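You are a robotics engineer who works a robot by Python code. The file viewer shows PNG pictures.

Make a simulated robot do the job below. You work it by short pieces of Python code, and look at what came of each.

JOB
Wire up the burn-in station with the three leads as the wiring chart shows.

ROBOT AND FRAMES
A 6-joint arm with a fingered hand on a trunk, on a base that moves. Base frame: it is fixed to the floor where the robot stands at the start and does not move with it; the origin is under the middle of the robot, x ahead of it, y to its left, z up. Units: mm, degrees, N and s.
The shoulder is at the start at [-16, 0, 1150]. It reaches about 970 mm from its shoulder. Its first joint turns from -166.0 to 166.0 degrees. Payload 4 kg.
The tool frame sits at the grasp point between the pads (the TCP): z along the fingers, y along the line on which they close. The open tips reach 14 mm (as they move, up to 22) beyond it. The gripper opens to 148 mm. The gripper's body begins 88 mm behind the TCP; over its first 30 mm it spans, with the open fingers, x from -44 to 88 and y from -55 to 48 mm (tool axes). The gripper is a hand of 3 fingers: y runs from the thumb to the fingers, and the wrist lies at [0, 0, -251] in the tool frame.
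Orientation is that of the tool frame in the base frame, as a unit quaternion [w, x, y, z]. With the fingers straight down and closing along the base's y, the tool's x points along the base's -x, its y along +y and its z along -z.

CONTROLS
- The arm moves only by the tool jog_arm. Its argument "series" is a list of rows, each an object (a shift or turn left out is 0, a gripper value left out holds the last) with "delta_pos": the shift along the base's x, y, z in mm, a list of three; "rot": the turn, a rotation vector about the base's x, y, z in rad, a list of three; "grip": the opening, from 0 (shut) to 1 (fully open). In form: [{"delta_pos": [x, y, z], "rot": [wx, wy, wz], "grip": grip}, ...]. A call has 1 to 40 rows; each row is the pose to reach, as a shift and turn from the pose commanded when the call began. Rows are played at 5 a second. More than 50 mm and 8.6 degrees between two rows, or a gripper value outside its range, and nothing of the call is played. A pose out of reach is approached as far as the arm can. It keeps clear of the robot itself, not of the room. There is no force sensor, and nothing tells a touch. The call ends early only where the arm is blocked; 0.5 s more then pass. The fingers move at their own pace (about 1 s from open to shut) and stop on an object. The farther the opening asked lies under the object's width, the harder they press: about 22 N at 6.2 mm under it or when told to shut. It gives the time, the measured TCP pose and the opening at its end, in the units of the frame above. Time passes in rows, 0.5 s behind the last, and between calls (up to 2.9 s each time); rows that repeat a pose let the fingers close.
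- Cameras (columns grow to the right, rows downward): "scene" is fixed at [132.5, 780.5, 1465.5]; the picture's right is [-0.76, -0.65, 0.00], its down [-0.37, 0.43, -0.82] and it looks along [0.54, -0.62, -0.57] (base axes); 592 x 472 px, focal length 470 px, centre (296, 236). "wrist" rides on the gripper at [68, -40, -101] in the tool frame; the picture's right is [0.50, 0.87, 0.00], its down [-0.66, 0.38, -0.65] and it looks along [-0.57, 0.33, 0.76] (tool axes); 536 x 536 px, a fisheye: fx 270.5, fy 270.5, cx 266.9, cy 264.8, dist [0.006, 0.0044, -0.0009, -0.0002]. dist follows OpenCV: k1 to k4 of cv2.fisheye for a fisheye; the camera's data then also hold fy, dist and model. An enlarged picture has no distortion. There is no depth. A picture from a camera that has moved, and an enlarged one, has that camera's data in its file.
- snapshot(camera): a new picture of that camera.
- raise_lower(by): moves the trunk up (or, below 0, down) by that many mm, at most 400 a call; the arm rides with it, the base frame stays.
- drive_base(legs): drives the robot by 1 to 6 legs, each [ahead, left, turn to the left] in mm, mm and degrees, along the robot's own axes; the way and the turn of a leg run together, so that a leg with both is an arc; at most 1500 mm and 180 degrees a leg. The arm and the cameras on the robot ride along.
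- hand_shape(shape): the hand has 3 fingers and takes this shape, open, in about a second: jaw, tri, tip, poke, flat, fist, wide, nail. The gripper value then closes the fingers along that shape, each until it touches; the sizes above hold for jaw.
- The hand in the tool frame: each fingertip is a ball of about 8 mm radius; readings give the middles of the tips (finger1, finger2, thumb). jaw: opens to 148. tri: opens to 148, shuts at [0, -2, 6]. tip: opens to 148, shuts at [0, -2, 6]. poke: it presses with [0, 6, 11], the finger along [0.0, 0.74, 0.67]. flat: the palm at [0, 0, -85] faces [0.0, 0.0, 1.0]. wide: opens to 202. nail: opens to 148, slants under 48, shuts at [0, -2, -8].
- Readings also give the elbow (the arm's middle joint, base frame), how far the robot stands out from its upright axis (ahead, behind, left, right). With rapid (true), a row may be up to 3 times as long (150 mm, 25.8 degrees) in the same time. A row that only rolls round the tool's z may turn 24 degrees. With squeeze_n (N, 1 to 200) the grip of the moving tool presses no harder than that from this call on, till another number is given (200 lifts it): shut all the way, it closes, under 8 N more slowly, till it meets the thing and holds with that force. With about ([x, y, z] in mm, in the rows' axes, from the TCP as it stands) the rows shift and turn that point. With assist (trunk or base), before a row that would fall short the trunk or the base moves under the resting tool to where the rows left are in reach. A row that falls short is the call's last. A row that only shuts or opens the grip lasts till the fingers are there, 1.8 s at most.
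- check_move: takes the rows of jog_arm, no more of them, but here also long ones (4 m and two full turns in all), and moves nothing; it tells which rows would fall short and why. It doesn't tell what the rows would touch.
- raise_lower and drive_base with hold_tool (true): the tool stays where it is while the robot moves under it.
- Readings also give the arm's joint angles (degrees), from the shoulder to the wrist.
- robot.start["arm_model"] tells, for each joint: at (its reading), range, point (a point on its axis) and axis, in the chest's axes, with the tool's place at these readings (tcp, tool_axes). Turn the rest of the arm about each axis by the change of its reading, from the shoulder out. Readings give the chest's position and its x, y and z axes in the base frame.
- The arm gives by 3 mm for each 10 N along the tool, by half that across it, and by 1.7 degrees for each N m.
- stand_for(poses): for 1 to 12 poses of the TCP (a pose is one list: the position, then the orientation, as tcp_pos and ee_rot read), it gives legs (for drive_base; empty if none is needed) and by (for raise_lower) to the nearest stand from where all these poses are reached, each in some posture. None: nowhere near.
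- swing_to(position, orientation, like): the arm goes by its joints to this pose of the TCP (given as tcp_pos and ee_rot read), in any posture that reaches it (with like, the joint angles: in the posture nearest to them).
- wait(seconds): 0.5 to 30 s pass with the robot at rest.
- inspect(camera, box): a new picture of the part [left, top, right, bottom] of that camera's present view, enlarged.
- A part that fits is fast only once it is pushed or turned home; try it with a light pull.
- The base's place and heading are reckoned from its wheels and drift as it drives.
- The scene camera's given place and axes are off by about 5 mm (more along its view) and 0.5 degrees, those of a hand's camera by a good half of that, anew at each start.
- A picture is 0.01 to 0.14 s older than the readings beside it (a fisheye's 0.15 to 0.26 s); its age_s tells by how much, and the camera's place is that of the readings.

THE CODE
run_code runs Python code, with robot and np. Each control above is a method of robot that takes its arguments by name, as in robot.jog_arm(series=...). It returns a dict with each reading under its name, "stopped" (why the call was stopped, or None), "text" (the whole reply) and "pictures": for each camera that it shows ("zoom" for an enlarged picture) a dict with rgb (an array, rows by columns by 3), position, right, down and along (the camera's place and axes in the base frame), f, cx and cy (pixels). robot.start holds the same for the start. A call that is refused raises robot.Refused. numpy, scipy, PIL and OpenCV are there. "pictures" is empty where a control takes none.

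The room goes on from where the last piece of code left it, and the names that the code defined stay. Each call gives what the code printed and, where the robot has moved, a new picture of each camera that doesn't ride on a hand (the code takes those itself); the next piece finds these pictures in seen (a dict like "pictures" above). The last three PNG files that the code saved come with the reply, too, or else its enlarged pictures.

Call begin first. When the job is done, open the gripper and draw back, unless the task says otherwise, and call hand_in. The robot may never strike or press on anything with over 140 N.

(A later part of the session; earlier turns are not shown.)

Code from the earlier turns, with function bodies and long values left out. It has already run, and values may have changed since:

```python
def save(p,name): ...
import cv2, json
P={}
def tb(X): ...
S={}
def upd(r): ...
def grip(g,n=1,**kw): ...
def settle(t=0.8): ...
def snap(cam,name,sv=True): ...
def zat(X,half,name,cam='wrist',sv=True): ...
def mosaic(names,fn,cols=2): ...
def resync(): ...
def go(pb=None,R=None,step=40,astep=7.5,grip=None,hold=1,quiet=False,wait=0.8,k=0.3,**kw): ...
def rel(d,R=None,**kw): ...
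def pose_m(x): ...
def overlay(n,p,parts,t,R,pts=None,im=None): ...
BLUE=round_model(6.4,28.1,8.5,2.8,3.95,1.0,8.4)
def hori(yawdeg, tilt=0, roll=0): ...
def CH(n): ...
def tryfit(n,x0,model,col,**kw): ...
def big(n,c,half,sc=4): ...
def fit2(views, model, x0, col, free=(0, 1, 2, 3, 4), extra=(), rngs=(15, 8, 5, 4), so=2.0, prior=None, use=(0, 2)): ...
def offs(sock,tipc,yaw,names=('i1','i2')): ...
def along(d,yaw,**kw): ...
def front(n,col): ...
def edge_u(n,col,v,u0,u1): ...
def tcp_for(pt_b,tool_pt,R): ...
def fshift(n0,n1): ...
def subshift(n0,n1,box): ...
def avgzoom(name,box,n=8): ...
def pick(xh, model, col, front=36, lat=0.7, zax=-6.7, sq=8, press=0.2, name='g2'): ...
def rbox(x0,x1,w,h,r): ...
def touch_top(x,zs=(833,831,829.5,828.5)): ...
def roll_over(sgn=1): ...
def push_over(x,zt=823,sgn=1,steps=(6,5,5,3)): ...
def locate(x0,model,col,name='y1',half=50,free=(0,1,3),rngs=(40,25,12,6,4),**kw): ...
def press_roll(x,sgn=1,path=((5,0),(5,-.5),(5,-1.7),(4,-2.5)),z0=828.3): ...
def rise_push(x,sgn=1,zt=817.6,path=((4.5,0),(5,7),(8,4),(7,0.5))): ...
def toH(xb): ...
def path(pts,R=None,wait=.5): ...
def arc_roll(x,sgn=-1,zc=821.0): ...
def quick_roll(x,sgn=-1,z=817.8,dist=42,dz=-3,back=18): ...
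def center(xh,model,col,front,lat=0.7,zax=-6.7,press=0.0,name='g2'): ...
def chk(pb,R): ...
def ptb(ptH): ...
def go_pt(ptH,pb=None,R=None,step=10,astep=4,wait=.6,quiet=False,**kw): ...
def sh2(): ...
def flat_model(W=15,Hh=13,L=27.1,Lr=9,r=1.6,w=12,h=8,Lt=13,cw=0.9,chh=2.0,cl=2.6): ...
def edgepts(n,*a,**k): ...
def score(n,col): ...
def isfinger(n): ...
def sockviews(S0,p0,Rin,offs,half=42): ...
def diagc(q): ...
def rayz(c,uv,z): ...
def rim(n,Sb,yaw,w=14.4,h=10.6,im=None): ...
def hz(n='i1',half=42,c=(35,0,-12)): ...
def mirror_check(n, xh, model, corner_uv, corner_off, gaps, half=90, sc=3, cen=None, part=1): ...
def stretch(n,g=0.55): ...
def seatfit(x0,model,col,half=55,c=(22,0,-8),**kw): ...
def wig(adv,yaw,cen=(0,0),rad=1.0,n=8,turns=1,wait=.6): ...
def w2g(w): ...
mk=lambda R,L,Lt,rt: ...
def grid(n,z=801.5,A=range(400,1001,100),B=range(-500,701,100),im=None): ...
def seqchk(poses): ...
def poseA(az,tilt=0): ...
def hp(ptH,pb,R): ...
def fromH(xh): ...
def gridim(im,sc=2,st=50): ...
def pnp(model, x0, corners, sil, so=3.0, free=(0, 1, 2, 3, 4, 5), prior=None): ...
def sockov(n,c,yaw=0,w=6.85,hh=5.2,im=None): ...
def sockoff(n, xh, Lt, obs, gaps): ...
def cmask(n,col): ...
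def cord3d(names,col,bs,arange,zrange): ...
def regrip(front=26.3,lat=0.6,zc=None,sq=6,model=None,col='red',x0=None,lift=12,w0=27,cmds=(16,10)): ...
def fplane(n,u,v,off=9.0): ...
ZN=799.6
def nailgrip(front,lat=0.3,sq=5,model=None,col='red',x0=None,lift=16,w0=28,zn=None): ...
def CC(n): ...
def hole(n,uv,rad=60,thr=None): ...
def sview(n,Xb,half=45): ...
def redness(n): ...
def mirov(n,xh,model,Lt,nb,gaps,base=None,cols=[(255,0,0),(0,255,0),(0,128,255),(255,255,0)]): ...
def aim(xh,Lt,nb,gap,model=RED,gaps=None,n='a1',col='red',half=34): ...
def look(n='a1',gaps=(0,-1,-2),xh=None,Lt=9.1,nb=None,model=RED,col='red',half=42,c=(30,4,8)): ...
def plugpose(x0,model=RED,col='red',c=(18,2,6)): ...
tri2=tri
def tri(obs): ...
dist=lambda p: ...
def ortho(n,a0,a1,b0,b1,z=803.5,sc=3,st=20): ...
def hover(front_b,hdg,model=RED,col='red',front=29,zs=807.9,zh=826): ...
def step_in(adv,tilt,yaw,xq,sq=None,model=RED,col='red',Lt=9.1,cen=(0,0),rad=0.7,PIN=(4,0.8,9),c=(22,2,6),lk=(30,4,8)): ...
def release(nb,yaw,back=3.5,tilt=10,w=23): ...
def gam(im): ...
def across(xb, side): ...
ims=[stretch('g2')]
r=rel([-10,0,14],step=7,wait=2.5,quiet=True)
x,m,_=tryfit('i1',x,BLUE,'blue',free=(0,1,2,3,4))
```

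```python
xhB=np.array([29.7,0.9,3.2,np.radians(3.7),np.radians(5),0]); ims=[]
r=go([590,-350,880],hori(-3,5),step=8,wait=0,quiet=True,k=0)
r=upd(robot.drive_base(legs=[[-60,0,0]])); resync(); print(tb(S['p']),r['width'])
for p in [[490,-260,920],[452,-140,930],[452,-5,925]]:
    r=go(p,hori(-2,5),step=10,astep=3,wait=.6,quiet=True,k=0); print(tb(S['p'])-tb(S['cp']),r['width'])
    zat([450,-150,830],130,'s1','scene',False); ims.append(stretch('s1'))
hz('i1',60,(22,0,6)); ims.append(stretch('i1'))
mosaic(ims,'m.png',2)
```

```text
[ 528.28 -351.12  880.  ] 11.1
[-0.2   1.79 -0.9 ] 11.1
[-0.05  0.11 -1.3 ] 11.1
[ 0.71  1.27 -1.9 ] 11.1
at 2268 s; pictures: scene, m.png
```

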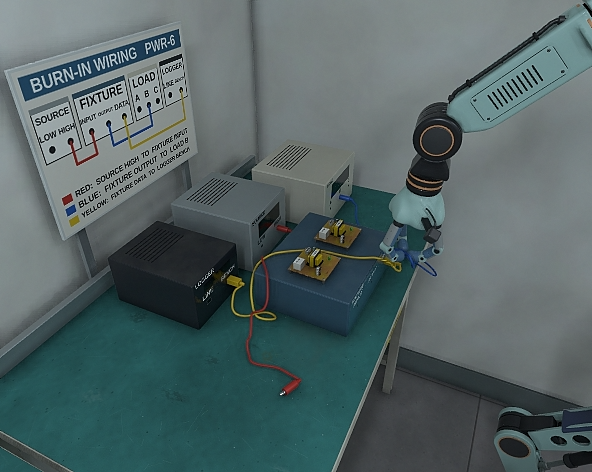

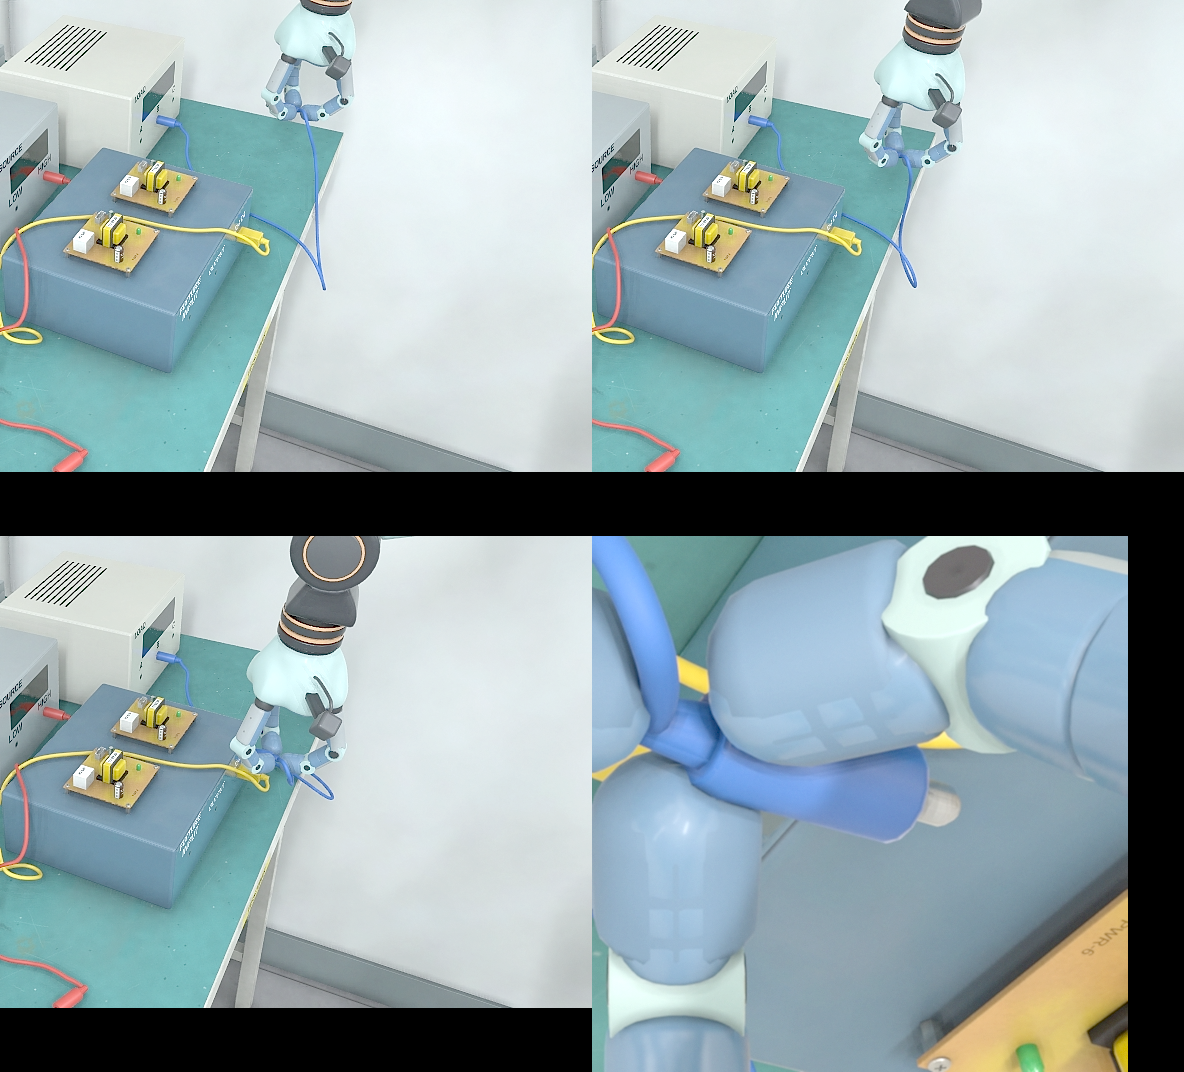

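```python
r=go([450,2,845],hori(-2,5),step=8,wait=.8,k=0)
hz('i1',34,(22,2,3)); zat(ptb([20,2,3]),11,'s1','scene',False); snap('wrist','wr',False); zat([470,-40,850],45,'s2','scene',False)
try: xq,ims=fit2(['i1','s1'],BLUE,xhB,'blue')
except Exception as e: print(e); ims=[]
mosaic([stretch('i1'),stretch('s1'),stretch('wr')]+ims+[stretch('s2')],'m.png',3)
```

```text
t 2271.3 tcp [451.6    3.66 844.9 ] err [ 1.6   1.66 -0.1 ] rot err [ 0.05  0.09 -0.01] y [ 1.   -0.04  0.09] z [ 0.09 -0.   -1.  ] w 11.0 stop None J [-6.4, 18.8, 0.0, 116.6, -3.6, 29.6, 11.8]
fit pos [39.5  -4.21 -5.27] ypr [9.66 0.18 0.  ] off [-0. -0.] n [31, 0] mad 0.09 sd [0.   0.01 0.01 0.05 0.04]
at 2271 s; pictures: scene, m.png
```

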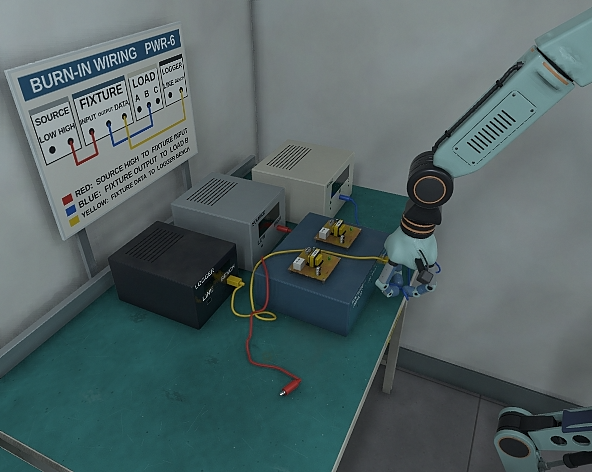

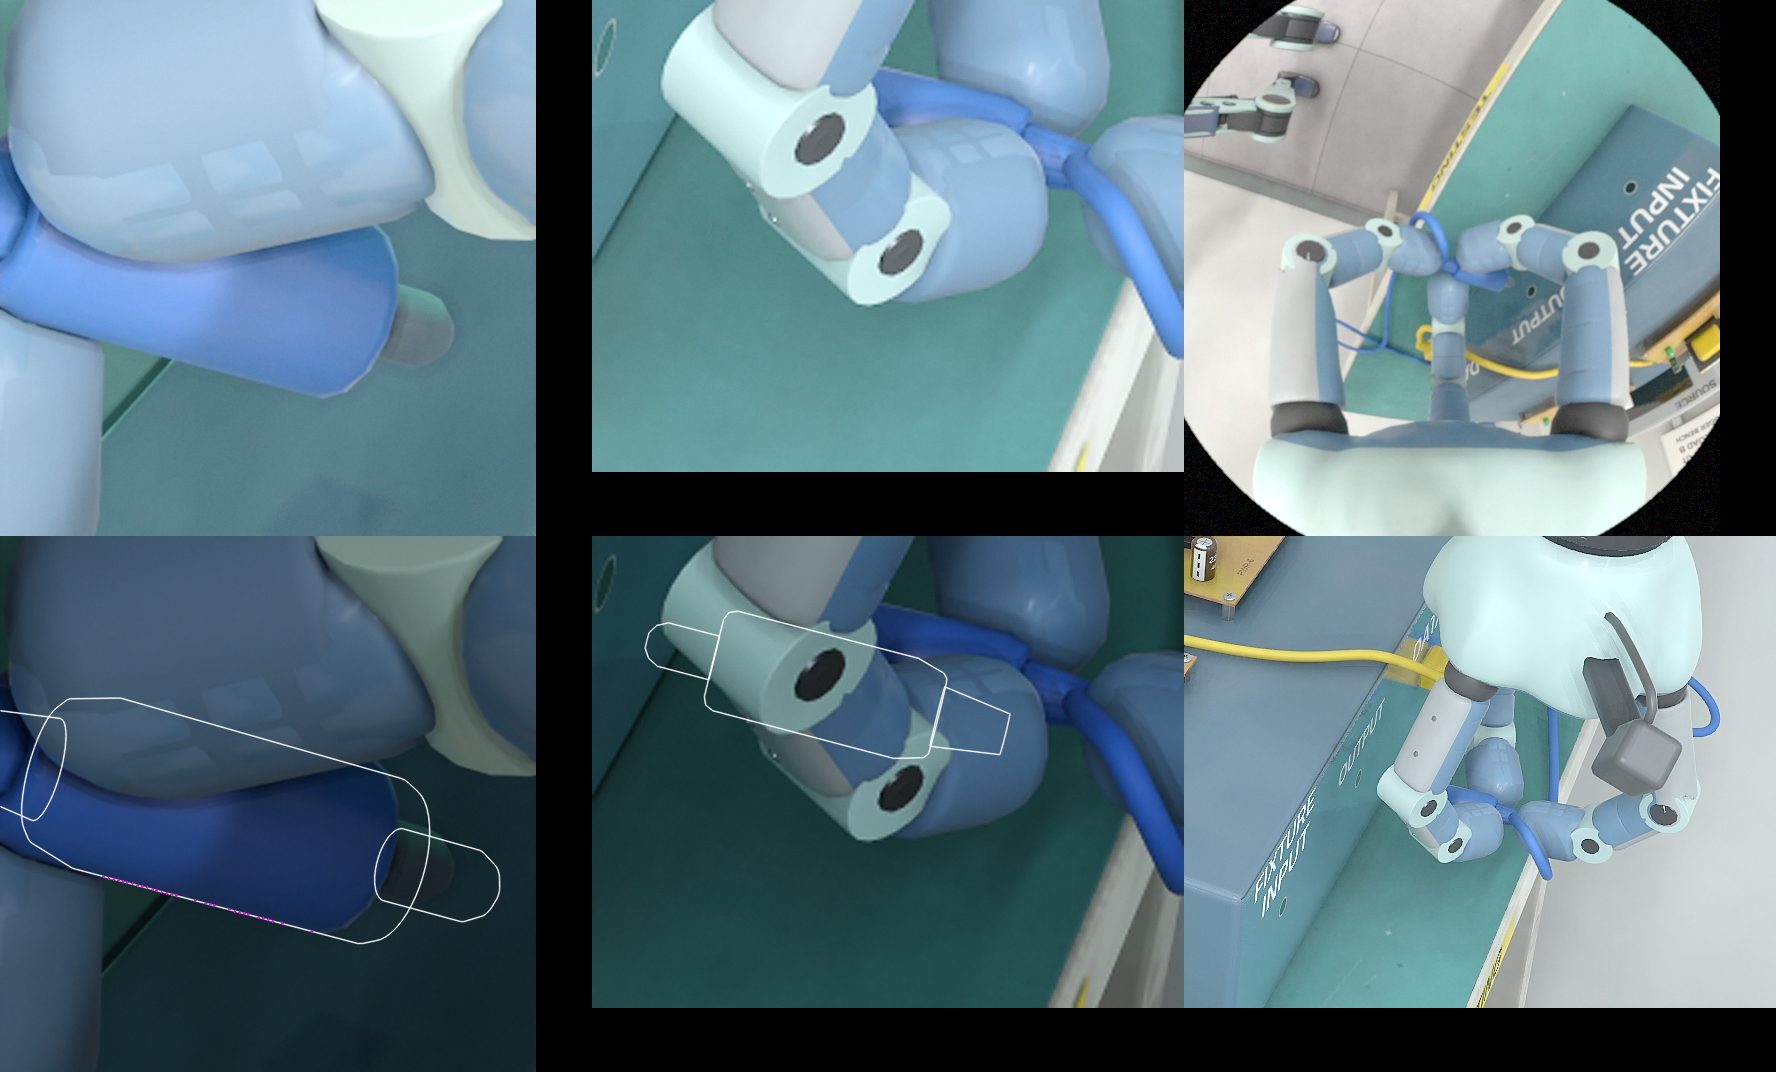

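```python
r=go([415,20,845],hori(-2,5),step=8,wait=.8,quiet=True,k=0)
hz('i1',36,(18,2,3)); zat(ptb([18,2,3]),10,'s1','scene',False)
x,m,ims=tryfit('i1',xhB,BLUE,'blue',free=(0,1,2,3,4))
mosaic([gridim(stretch('i1'),1.5),gridim(stretch('s1'),1.5),gridim(ims[0],1.5)],'m.png',2)
```

```text
fit pos [30.43  0.46  1.45] ypr [3.02 7.62 0.  ] m [] n [76] mad 0.27 sd [0.27 0.18 0.24 0.93 1.04]
at 2274 s; pictures: scene, m.png
```

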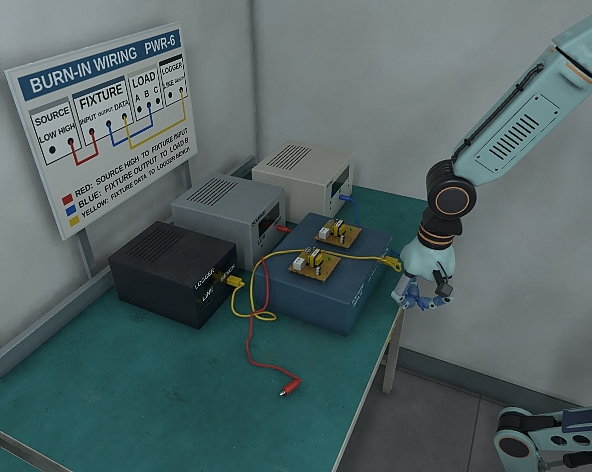

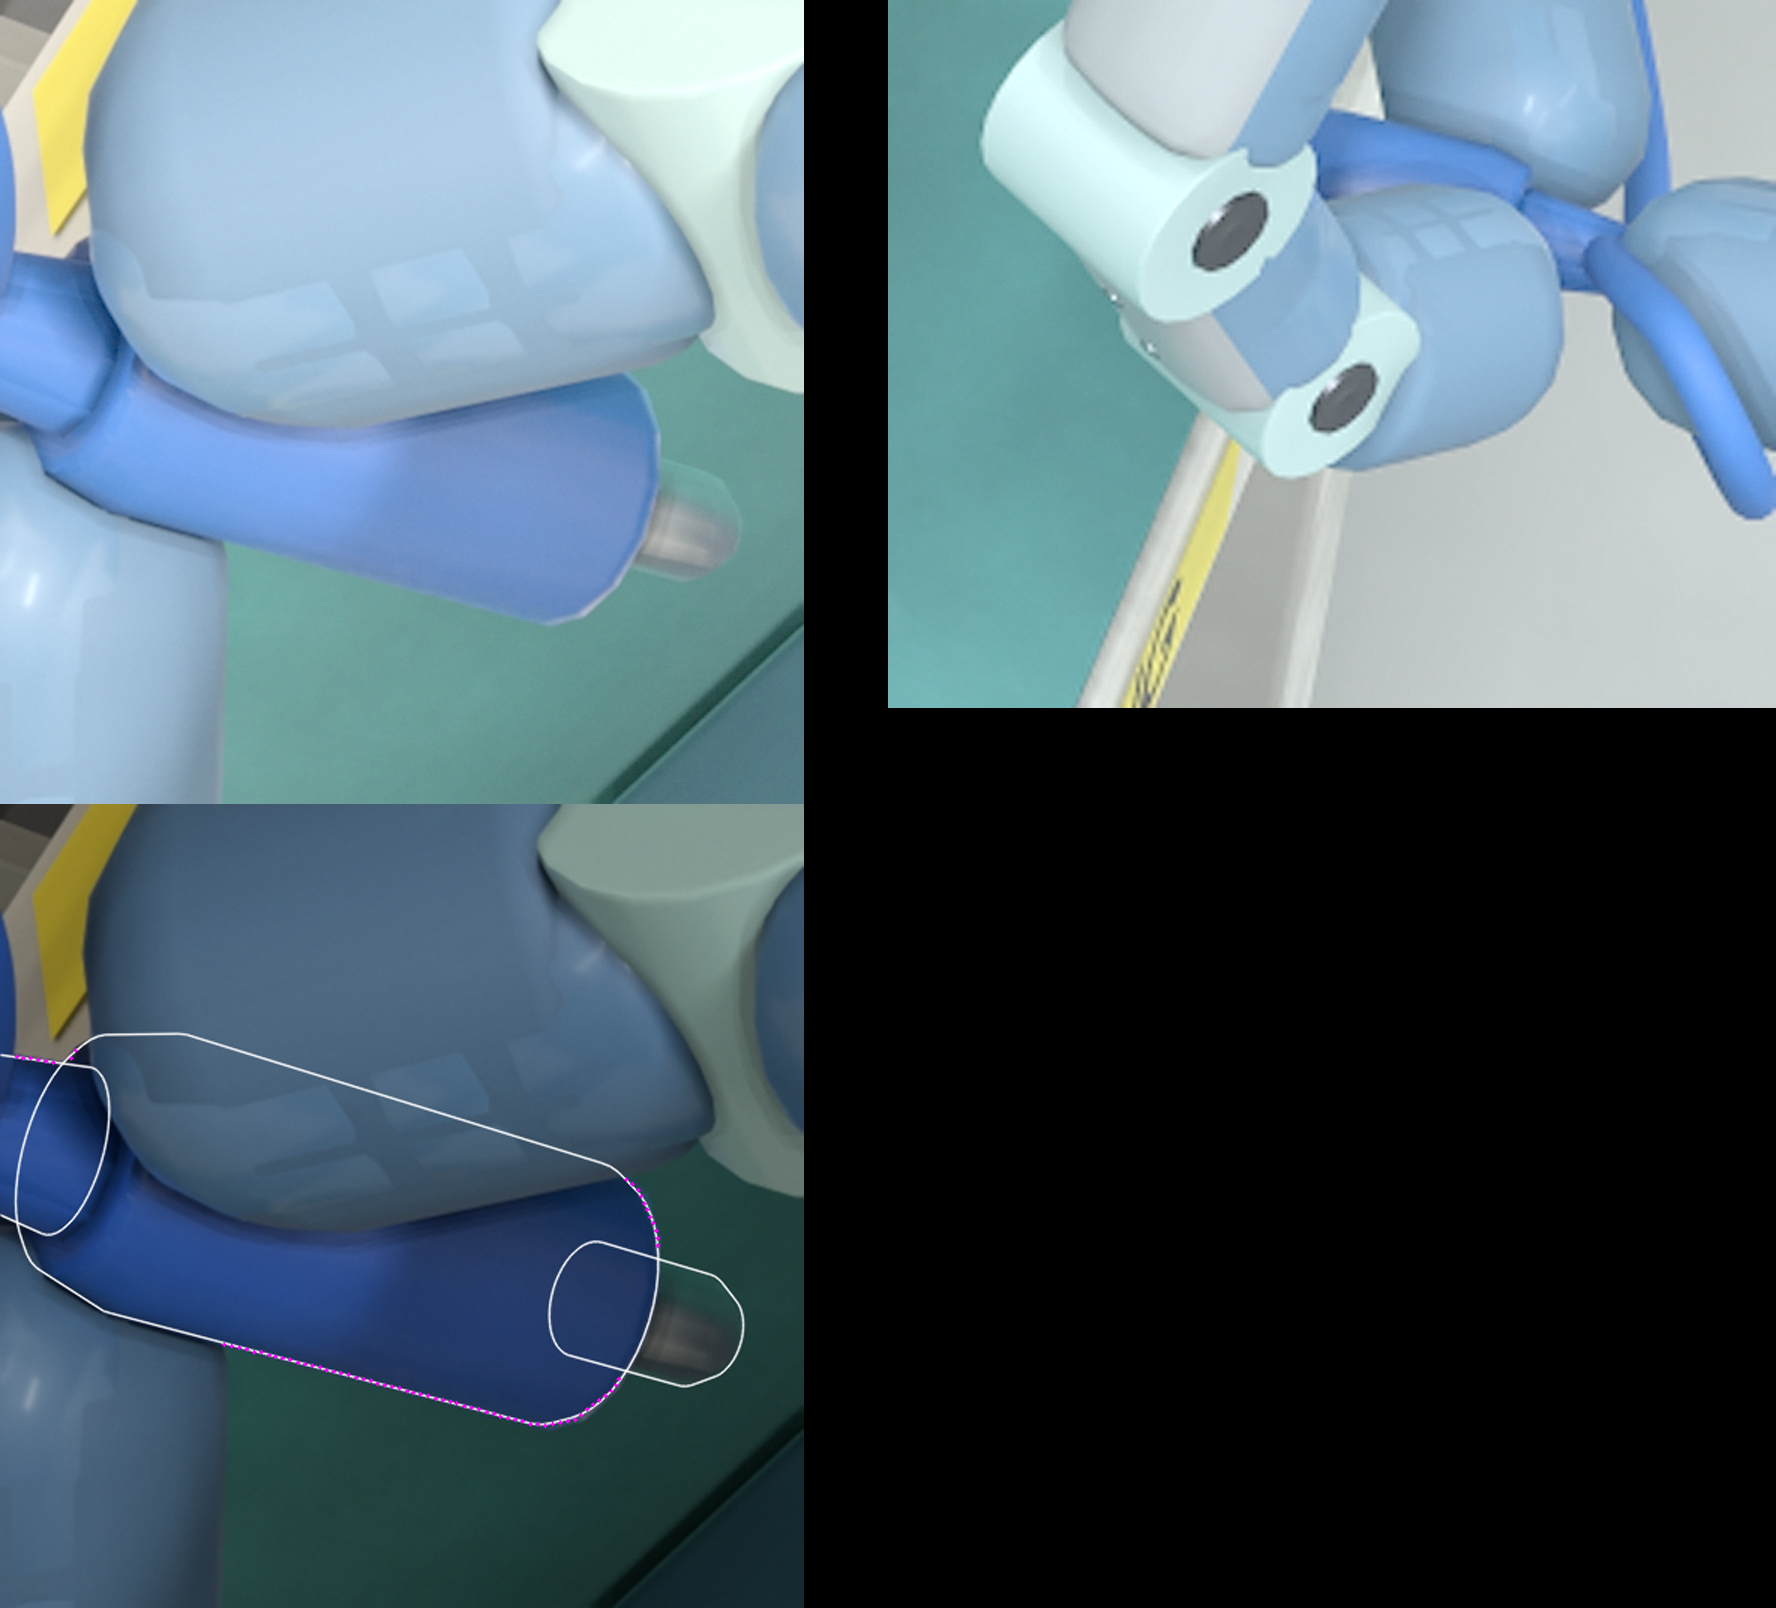

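```python
ex=[('s1',0,(1340-888)/1.5,111/1.5),('s1',0,(1382-888)/1.5,120/1.5),('s1',0,(1440-888)/1.5,134/1.5),('s1',0,(1485-888)/1.5,146/1.5)]
xq,ims=fit2(['i1','s1'],BLUE,x,'blue',extra=ex)
mosaic(ims,'m2.png',2)
xhB=xq.copy(); t_,R_=pose_m(xhB); tipB=t_+R_@[8.5,0,0]; print(tipB)
yawF=-0.3; nF=np.array([np.cos(np.radians(yawF)),np.sin(np.radians(yawF)),0]); lF=np.array([-nF[1],nF[0],0])
SO=np.array([511,-5,846.]); Rh=hori(yawF-1.5,8)
go_pt(tipB,SO-14*nF,Rh,step=5,astep=2,wait=.8)
hz('a1',55,(42,2,0)); snap('wrist','wr',False); zat([490,-40,860],35,'s2','scene',False)
mosaic([stretch('a1'),stretch('wr'),stretch('s2')],'m.png',3)
```

```text
fit pos [30.39  0.48  1.48] ypr [2.89 7.78 0.  ] off [-0.65  4.42] n [77, 29] mad 0.26 sd [0.09 0.06 0.08 0.32 0.35]
[38.8   0.9   0.33]
t 2276.9 tcp [458.49  -4.24 840.5 ] err [-0.13  0.38  0.23] rot err [ 0.08  0.07 -0.12] y [ 0.99 -0.03  0.14] z [ 0.14 -0.   -0.99] w 11.0 stop None J [-5.6, 19.0, 0.0, 117.7, -4.6, 25.3, 11.9]
at 2277 s; pictures: scene, m2.png, m.png
```

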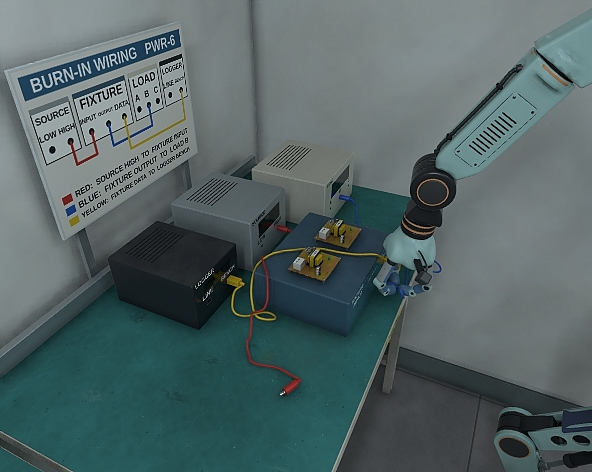

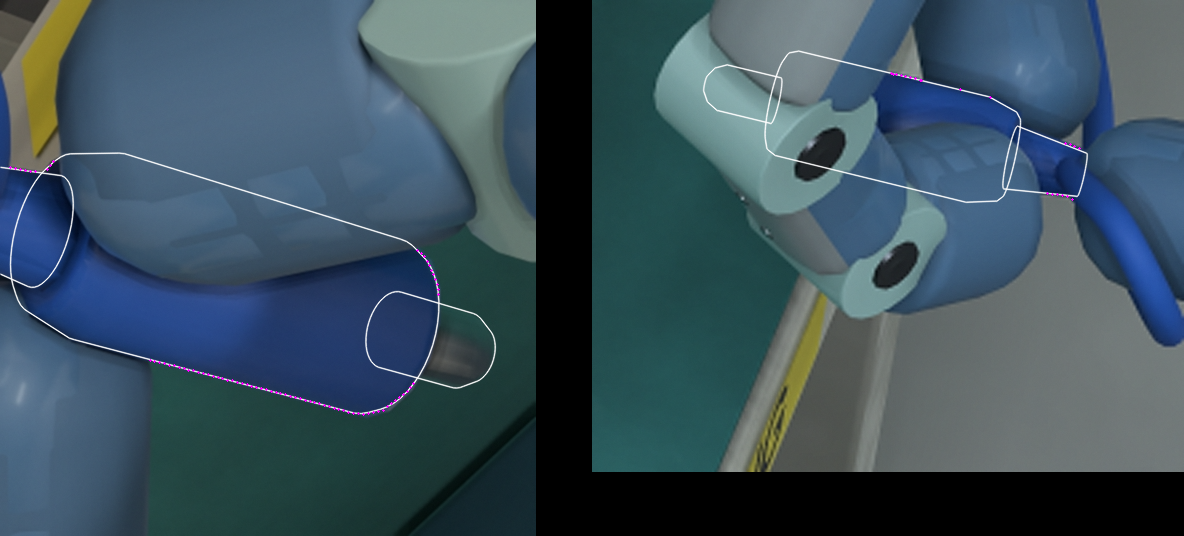

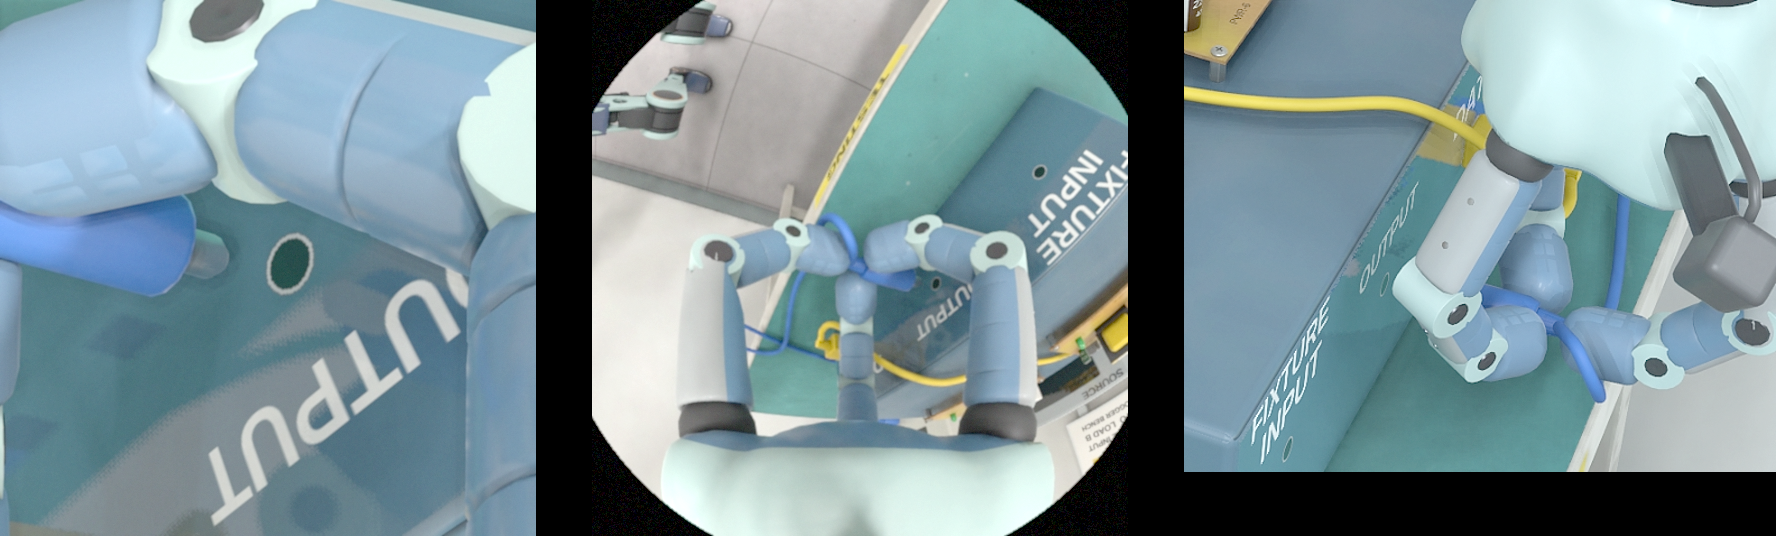

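```python
hz('a1',55,(42,2,0)); save(P['a1'],'a1.png')
snap('wrist','w'); 
zat(SO,60,'s1','scene')
print(tb(S['p']), xhB, tipB)
```

```text
[458.49  -4.24 840.5 ] [30.39  0.48  1.48  0.05  0.14  0.  ] [38.8   0.9   0.33]
at 2277 s; pictures: a1.png, w.png, s1.png
```

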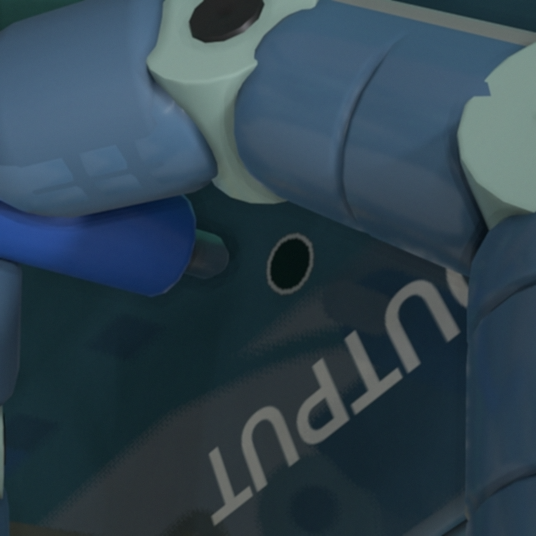

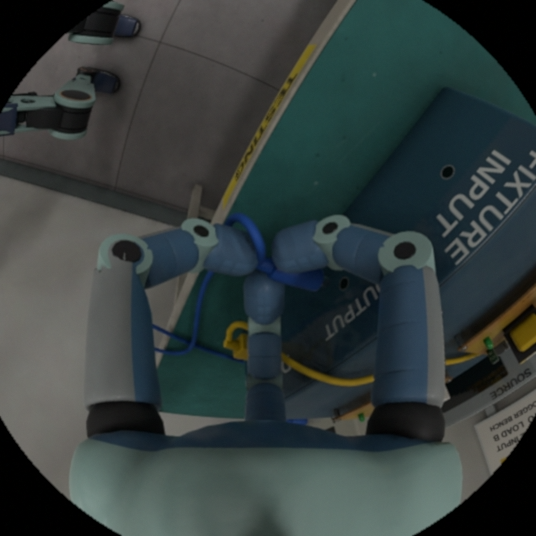

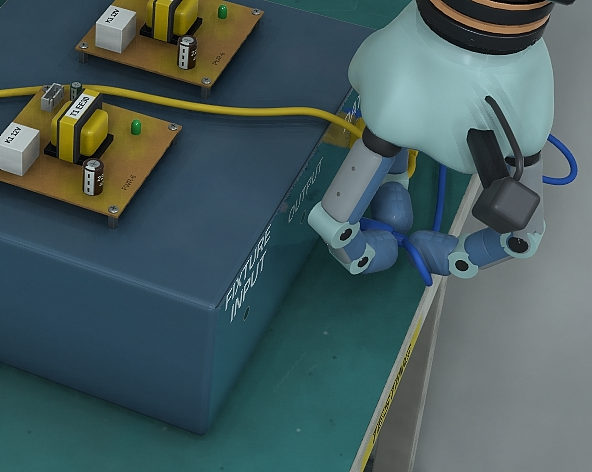

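```python
p00=tb(S['cp']).copy()
obs=[]; ims=[]
def holeview(n,X,half=30):
    uv0=sview(n,X,half); uv,ax,an=hole(n,uv0,80); im=stretch(n); cv2.ellipse(im,(tuple(uv),ax,an),(255,0,0),1); print(n,uv0,uv,np.round(ax,1),tb(S['p'])-tb(S['cp']))
    return (n,uv),im
o,im=holeview('v0',SO); obs.append(o); ims.append(im)
mosaic(ims,'m.png',2)
```

```text
v0 [253.36 257.94] [222.99 219.62] [58.3 85.3] [-0.13  0.38  0.23]
at 2277 s; pictures: m.png
```

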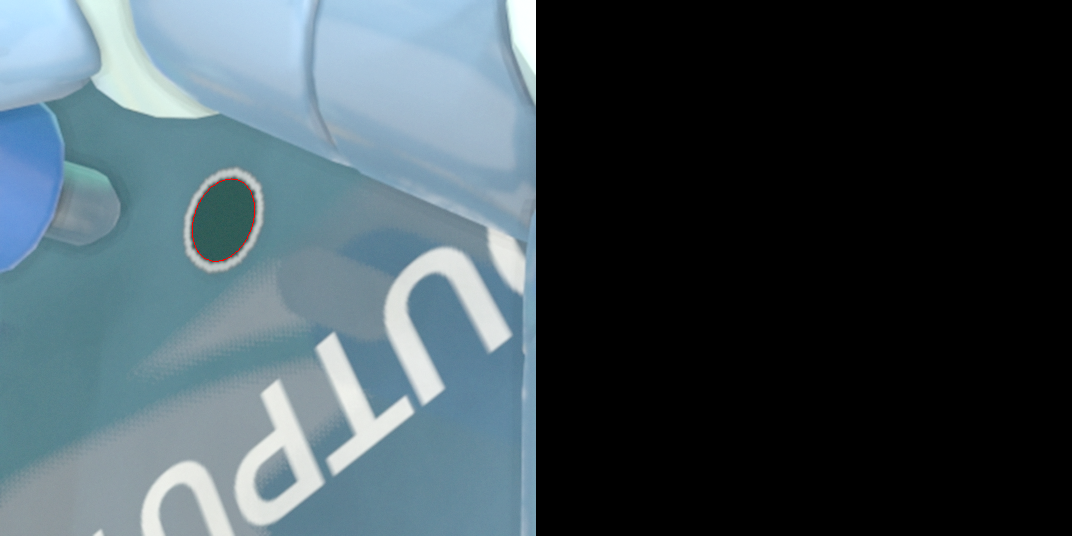

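```python
ims=[ims[0]]
for n,d in [('v1',[-10,28,0]),('v2',[-25,0,-10]),('v3',[-8,12,18])]:
    go(p00+d,step=10,wait=1.2,quiet=True,k=0)
    try:
        o,im=holeview(n,SO+[0,0,0],35); obs.append(o); ims.append(im)
    except Exception as e: print(e); ims.append(stretch(n))
mosaic(ims,'m.png',2)
X=tri2(obs)
```

```text
v1 [252.8  252.28] [228.28 227.42] [41.2 64.9] [ 1.15  0.37 -2.37]
v2 [245.69 249.19] [252.15 233.03] [ 25.  122.9] [ 0.7   1.7  -1.67]
v3 [256.49 261.84] [229.81 230.26] [43.2 64.4] [-0.05  1.37 -1.27]
tri [501.06   1.52 850.63] res [0.5, 0.72, 0.56, 0.36]
at 2284 s; pictures: scene, m.png
```

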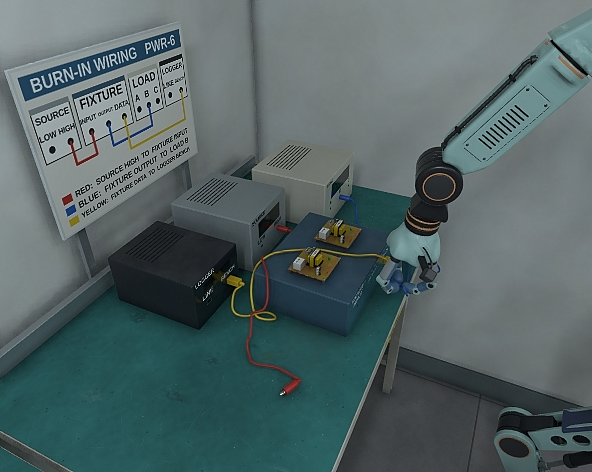

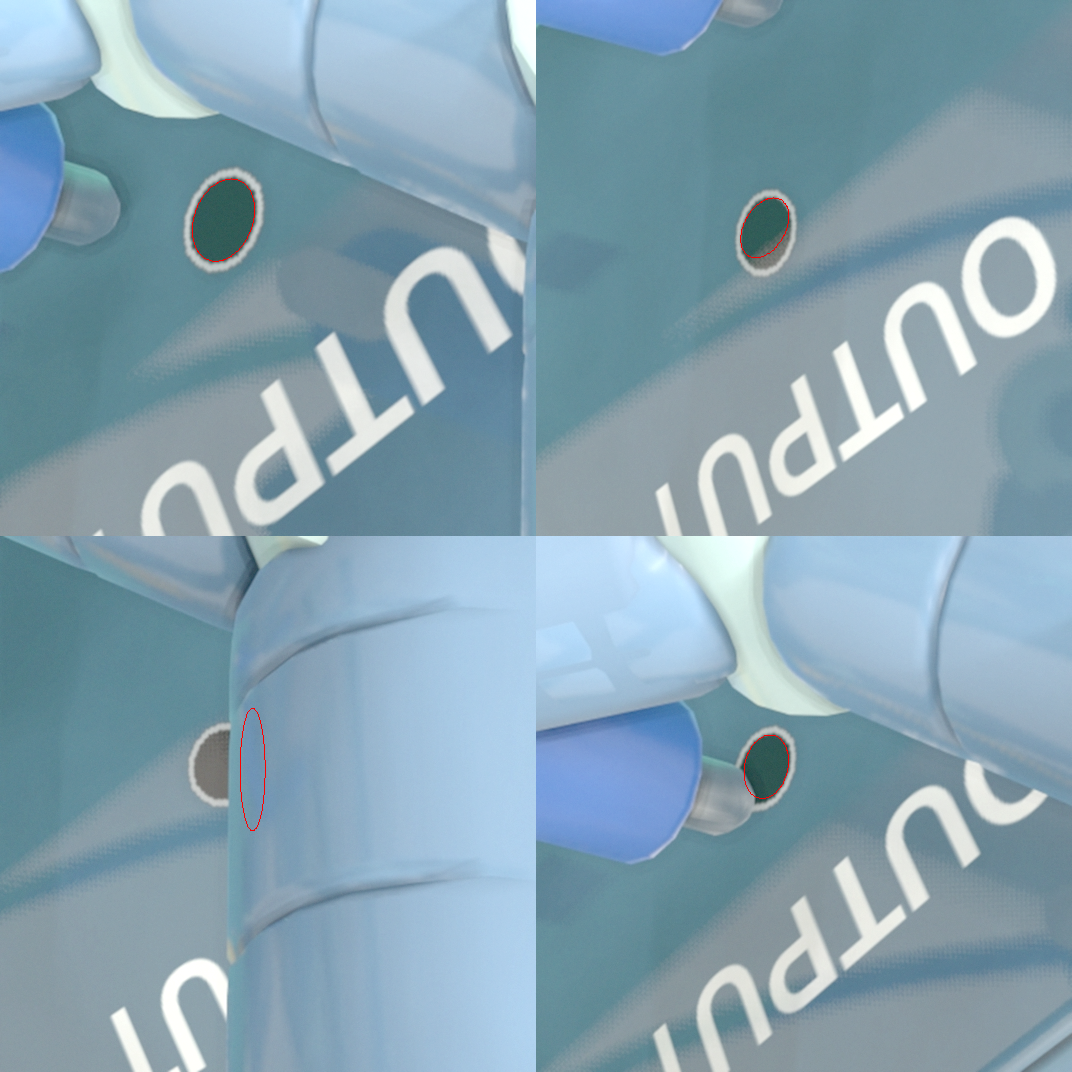

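```python
obs2=[obs[0],('v1',(231,232)),('v3',(231,233))]
X=tri2(obs2)
go(p00+[-3,0,0],step=10,wait=0,quiet=True,k=0); go(p00+[3,0,0],step=3,wait=1.2,quiet=True,k=0)
def blueness(n,k=900):
    im=cv2.GaussianBlur(np.asarray(P[n]['rgb']).astype(float),(0,0),1.5); q=np.log((im[...,2]+3)/(im[...,1]+3)); m=np.median(q)
    return np.repeat(np.clip(128+(q-m)*k,0,255).astype(np.uint8)[...,None],3,2).copy()
ims=aim(xhB,8.5,nF,11,model=BLUE,col='blue',half=48)
ims=[ims[0],mirov('a1',xhB,BLUE,8.5,nF,[9,11,13],base=blueness('a1')),stretch('a1'),blueness('a1')]
mosaic(ims,'m.png',2)
```

```text
tri [505.22  -1.86 846.93] res [0.33, 0.34, 0.13]
gap 10 left -0.25 up -3.18 ax [37.5 56.3]
gap 11 left -0.97 up -4.09 ax [37.5 56.3]
gap 12 left -1.69 up -5.01 ax [37.5 56.3]
at 2287 s; pictures: scene, m.png
```

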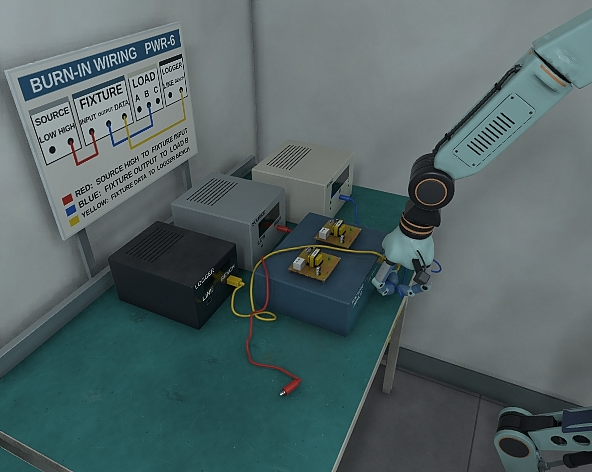

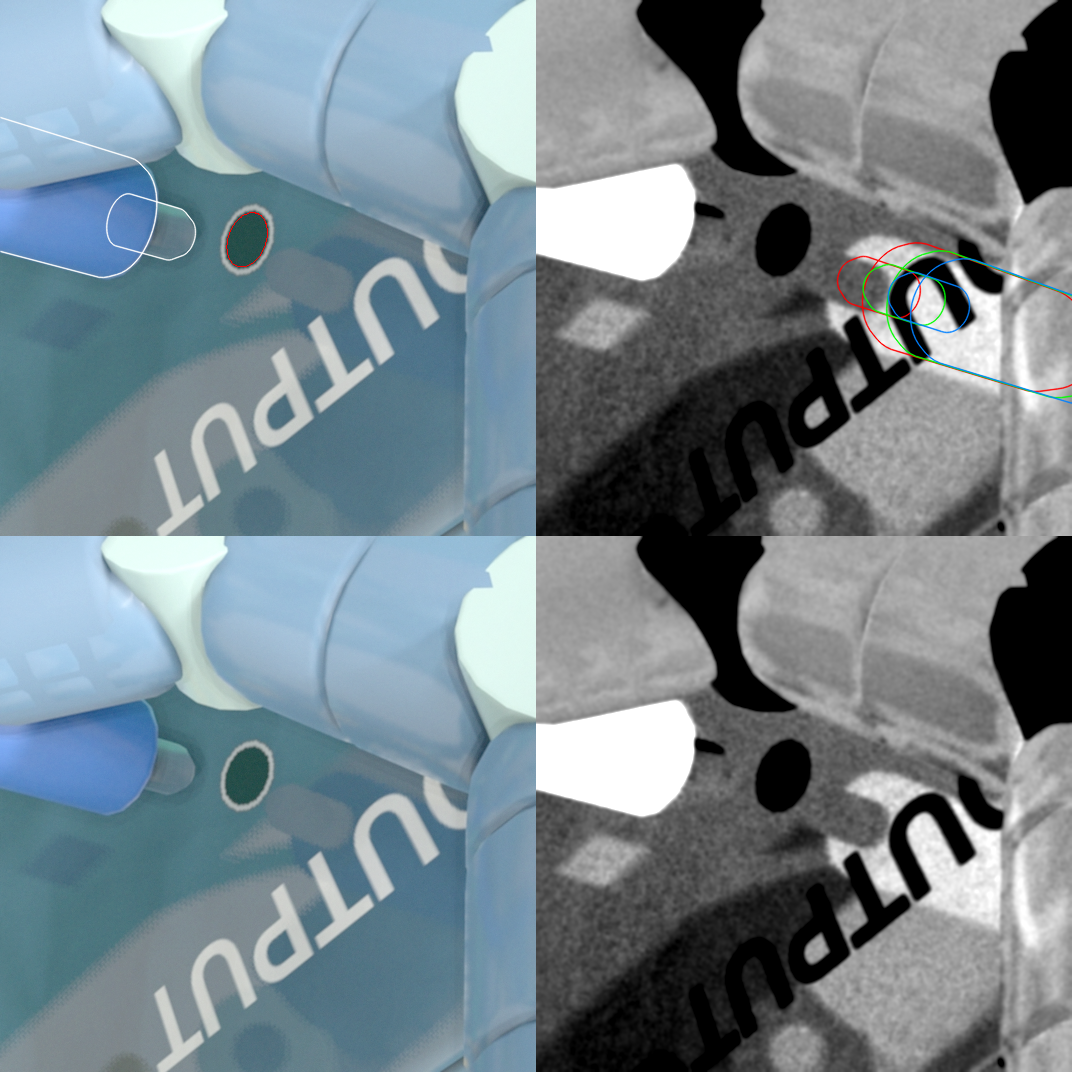

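```python
def aimB(gap,xh=None,half=36,gaps=None):
    xh=xhB if xh is None else xh
    ims=aim(xh,8.5,nF,gap,model=BLUE,col='blue',half=half)
    return [ims[0],mirov('a1',xh,BLUE,8.5,nF,[gap-1,gap,gap+1] if gaps is None else gaps,base=blueness('a1')),mirov('a1',xh,BLUE,8.5,nF,[gap],base=stretch('a1')),blueness('a1')]
mosaic(aimB(6.2),'m.png',2); print(tb(S['p'])-tb(S['cp']), ptb(tipB))
```

```text
gap 5.2 left 3.18 up 1.21 ax [52.  77.6]
gap 6.2 left 2.46 up 0.29 ax [52.  77.6]
gap 7.2 left 1.75 up -0.63 ax [52.  77.6]
[-0.91  1.93 -0.47] [500.    -4.93 846.  ]
at 2287 s; pictures: m.png
```

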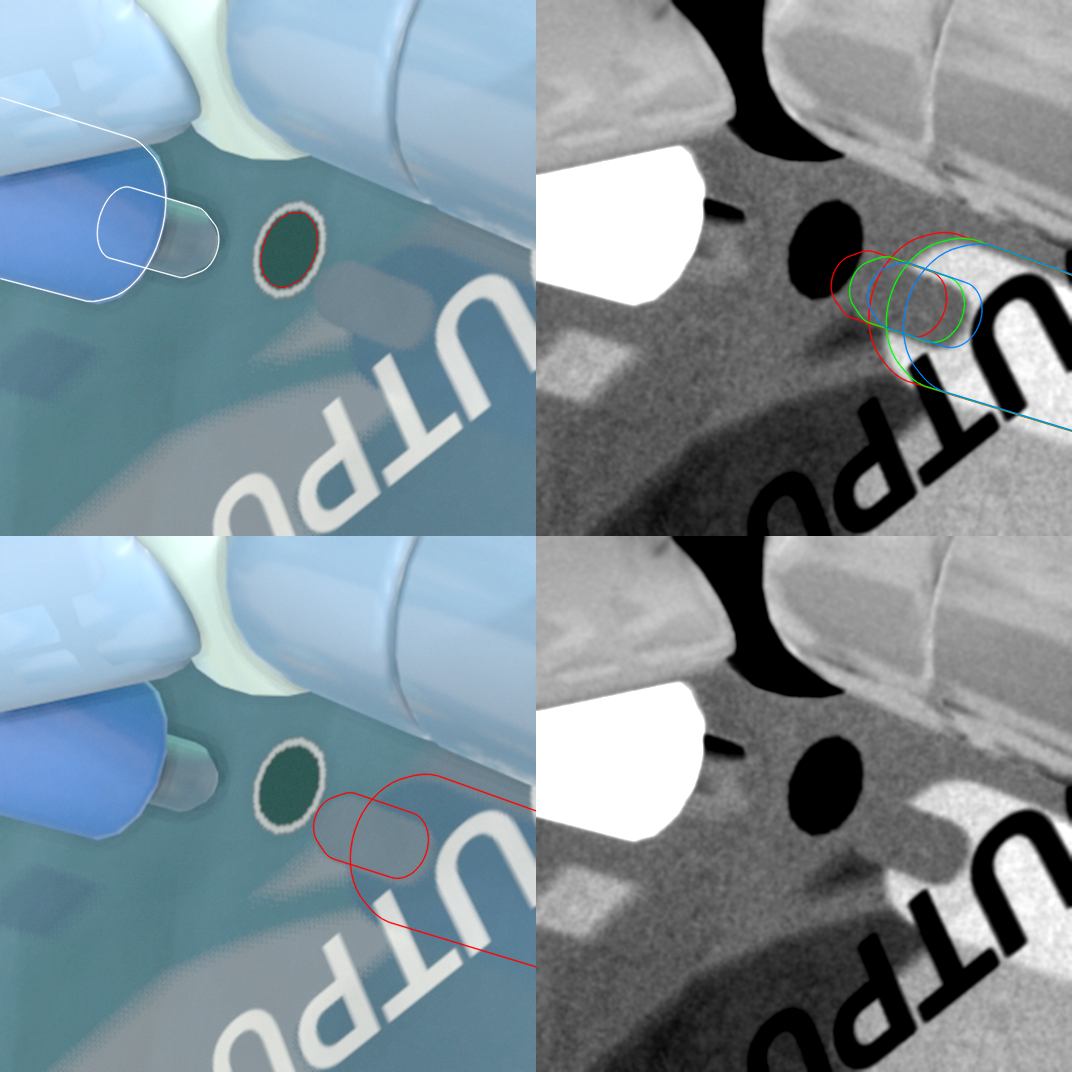

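```python
rel(2.4*lF+[0,0,0.2]+2*nF,step=2,wait=1.0,quiet=True)
mosaic(aimB(4.3),'m.png',2); print(tb(S['p'])-tb(S['cp']), ptb(tipB))
```

```text
gap 3.3 left 0.80 up 0.99 ax [50.3 79.1]
gap 4.3 left 0.04 up 0.05 ax [50.3 79.1]
gap 5.3 left -0.71 up -0.88 ax [50.3 79.1]
[ 0.52  1.78 -2.37] [502.01  -2.54 846.2 ]
at 2289 s; pictures: scene, m.png
```

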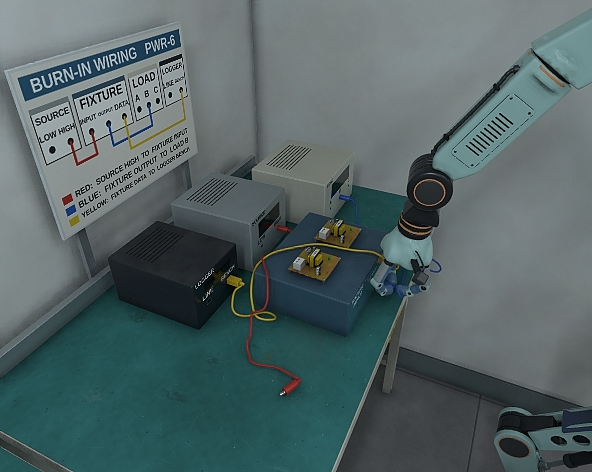

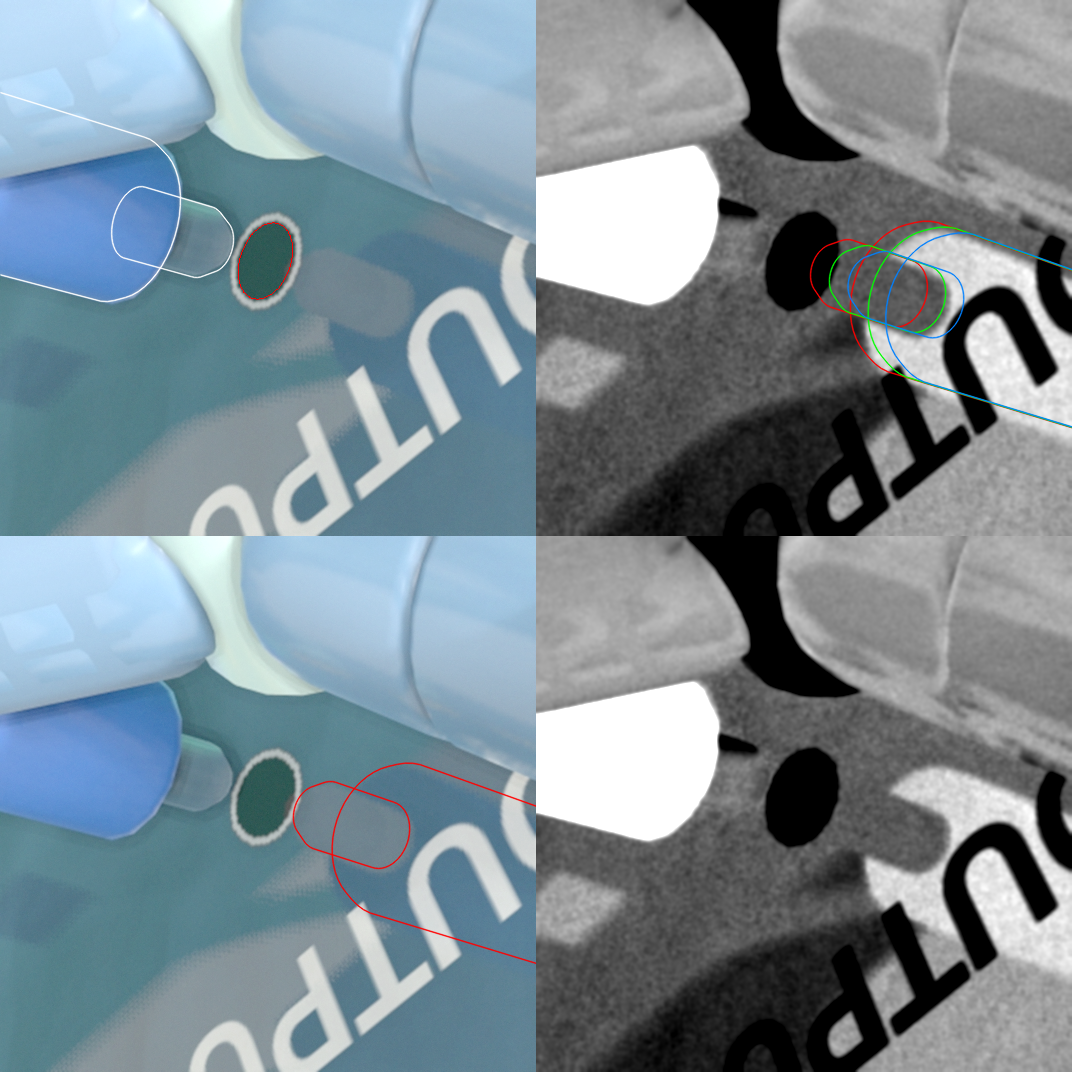

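```python
rel(4.0*nF,step=1.5,wait=.5,quiet=True)
r=wig(2.0,yawF,rad=.5); print(tb(S['p'])-tb(S['cp']),r['width'],r['fingertips'])
def lookB(gaps,xh=None,half=42):
    xh=xhB if xh is None else xh
    hz('a1',half,(32,4,6))
    return [overlay('a1',CH('a1'),BLUE,*pose_m(xh),im=stretch('a1')),mirov('a1',xh,BLUE,8.5,nF,gaps,base=blueness('a1'))]
ims=lookB([-1,-2,-3]); zat(ptb([25,0,5]),22,'s1','scene',False); ims+= [stretch('a1'),P['s1']['rgb']]
mosaic(ims,'m.png',2)
```

```text
[ 0.66  1.09 -0.87] 9.4 [[11.9, 4.5, -8.5], [-13.8, 5.7, -6.3], [0.2, -12.7, -8.2]]
at 2293 s; pictures: scene, m.png
```

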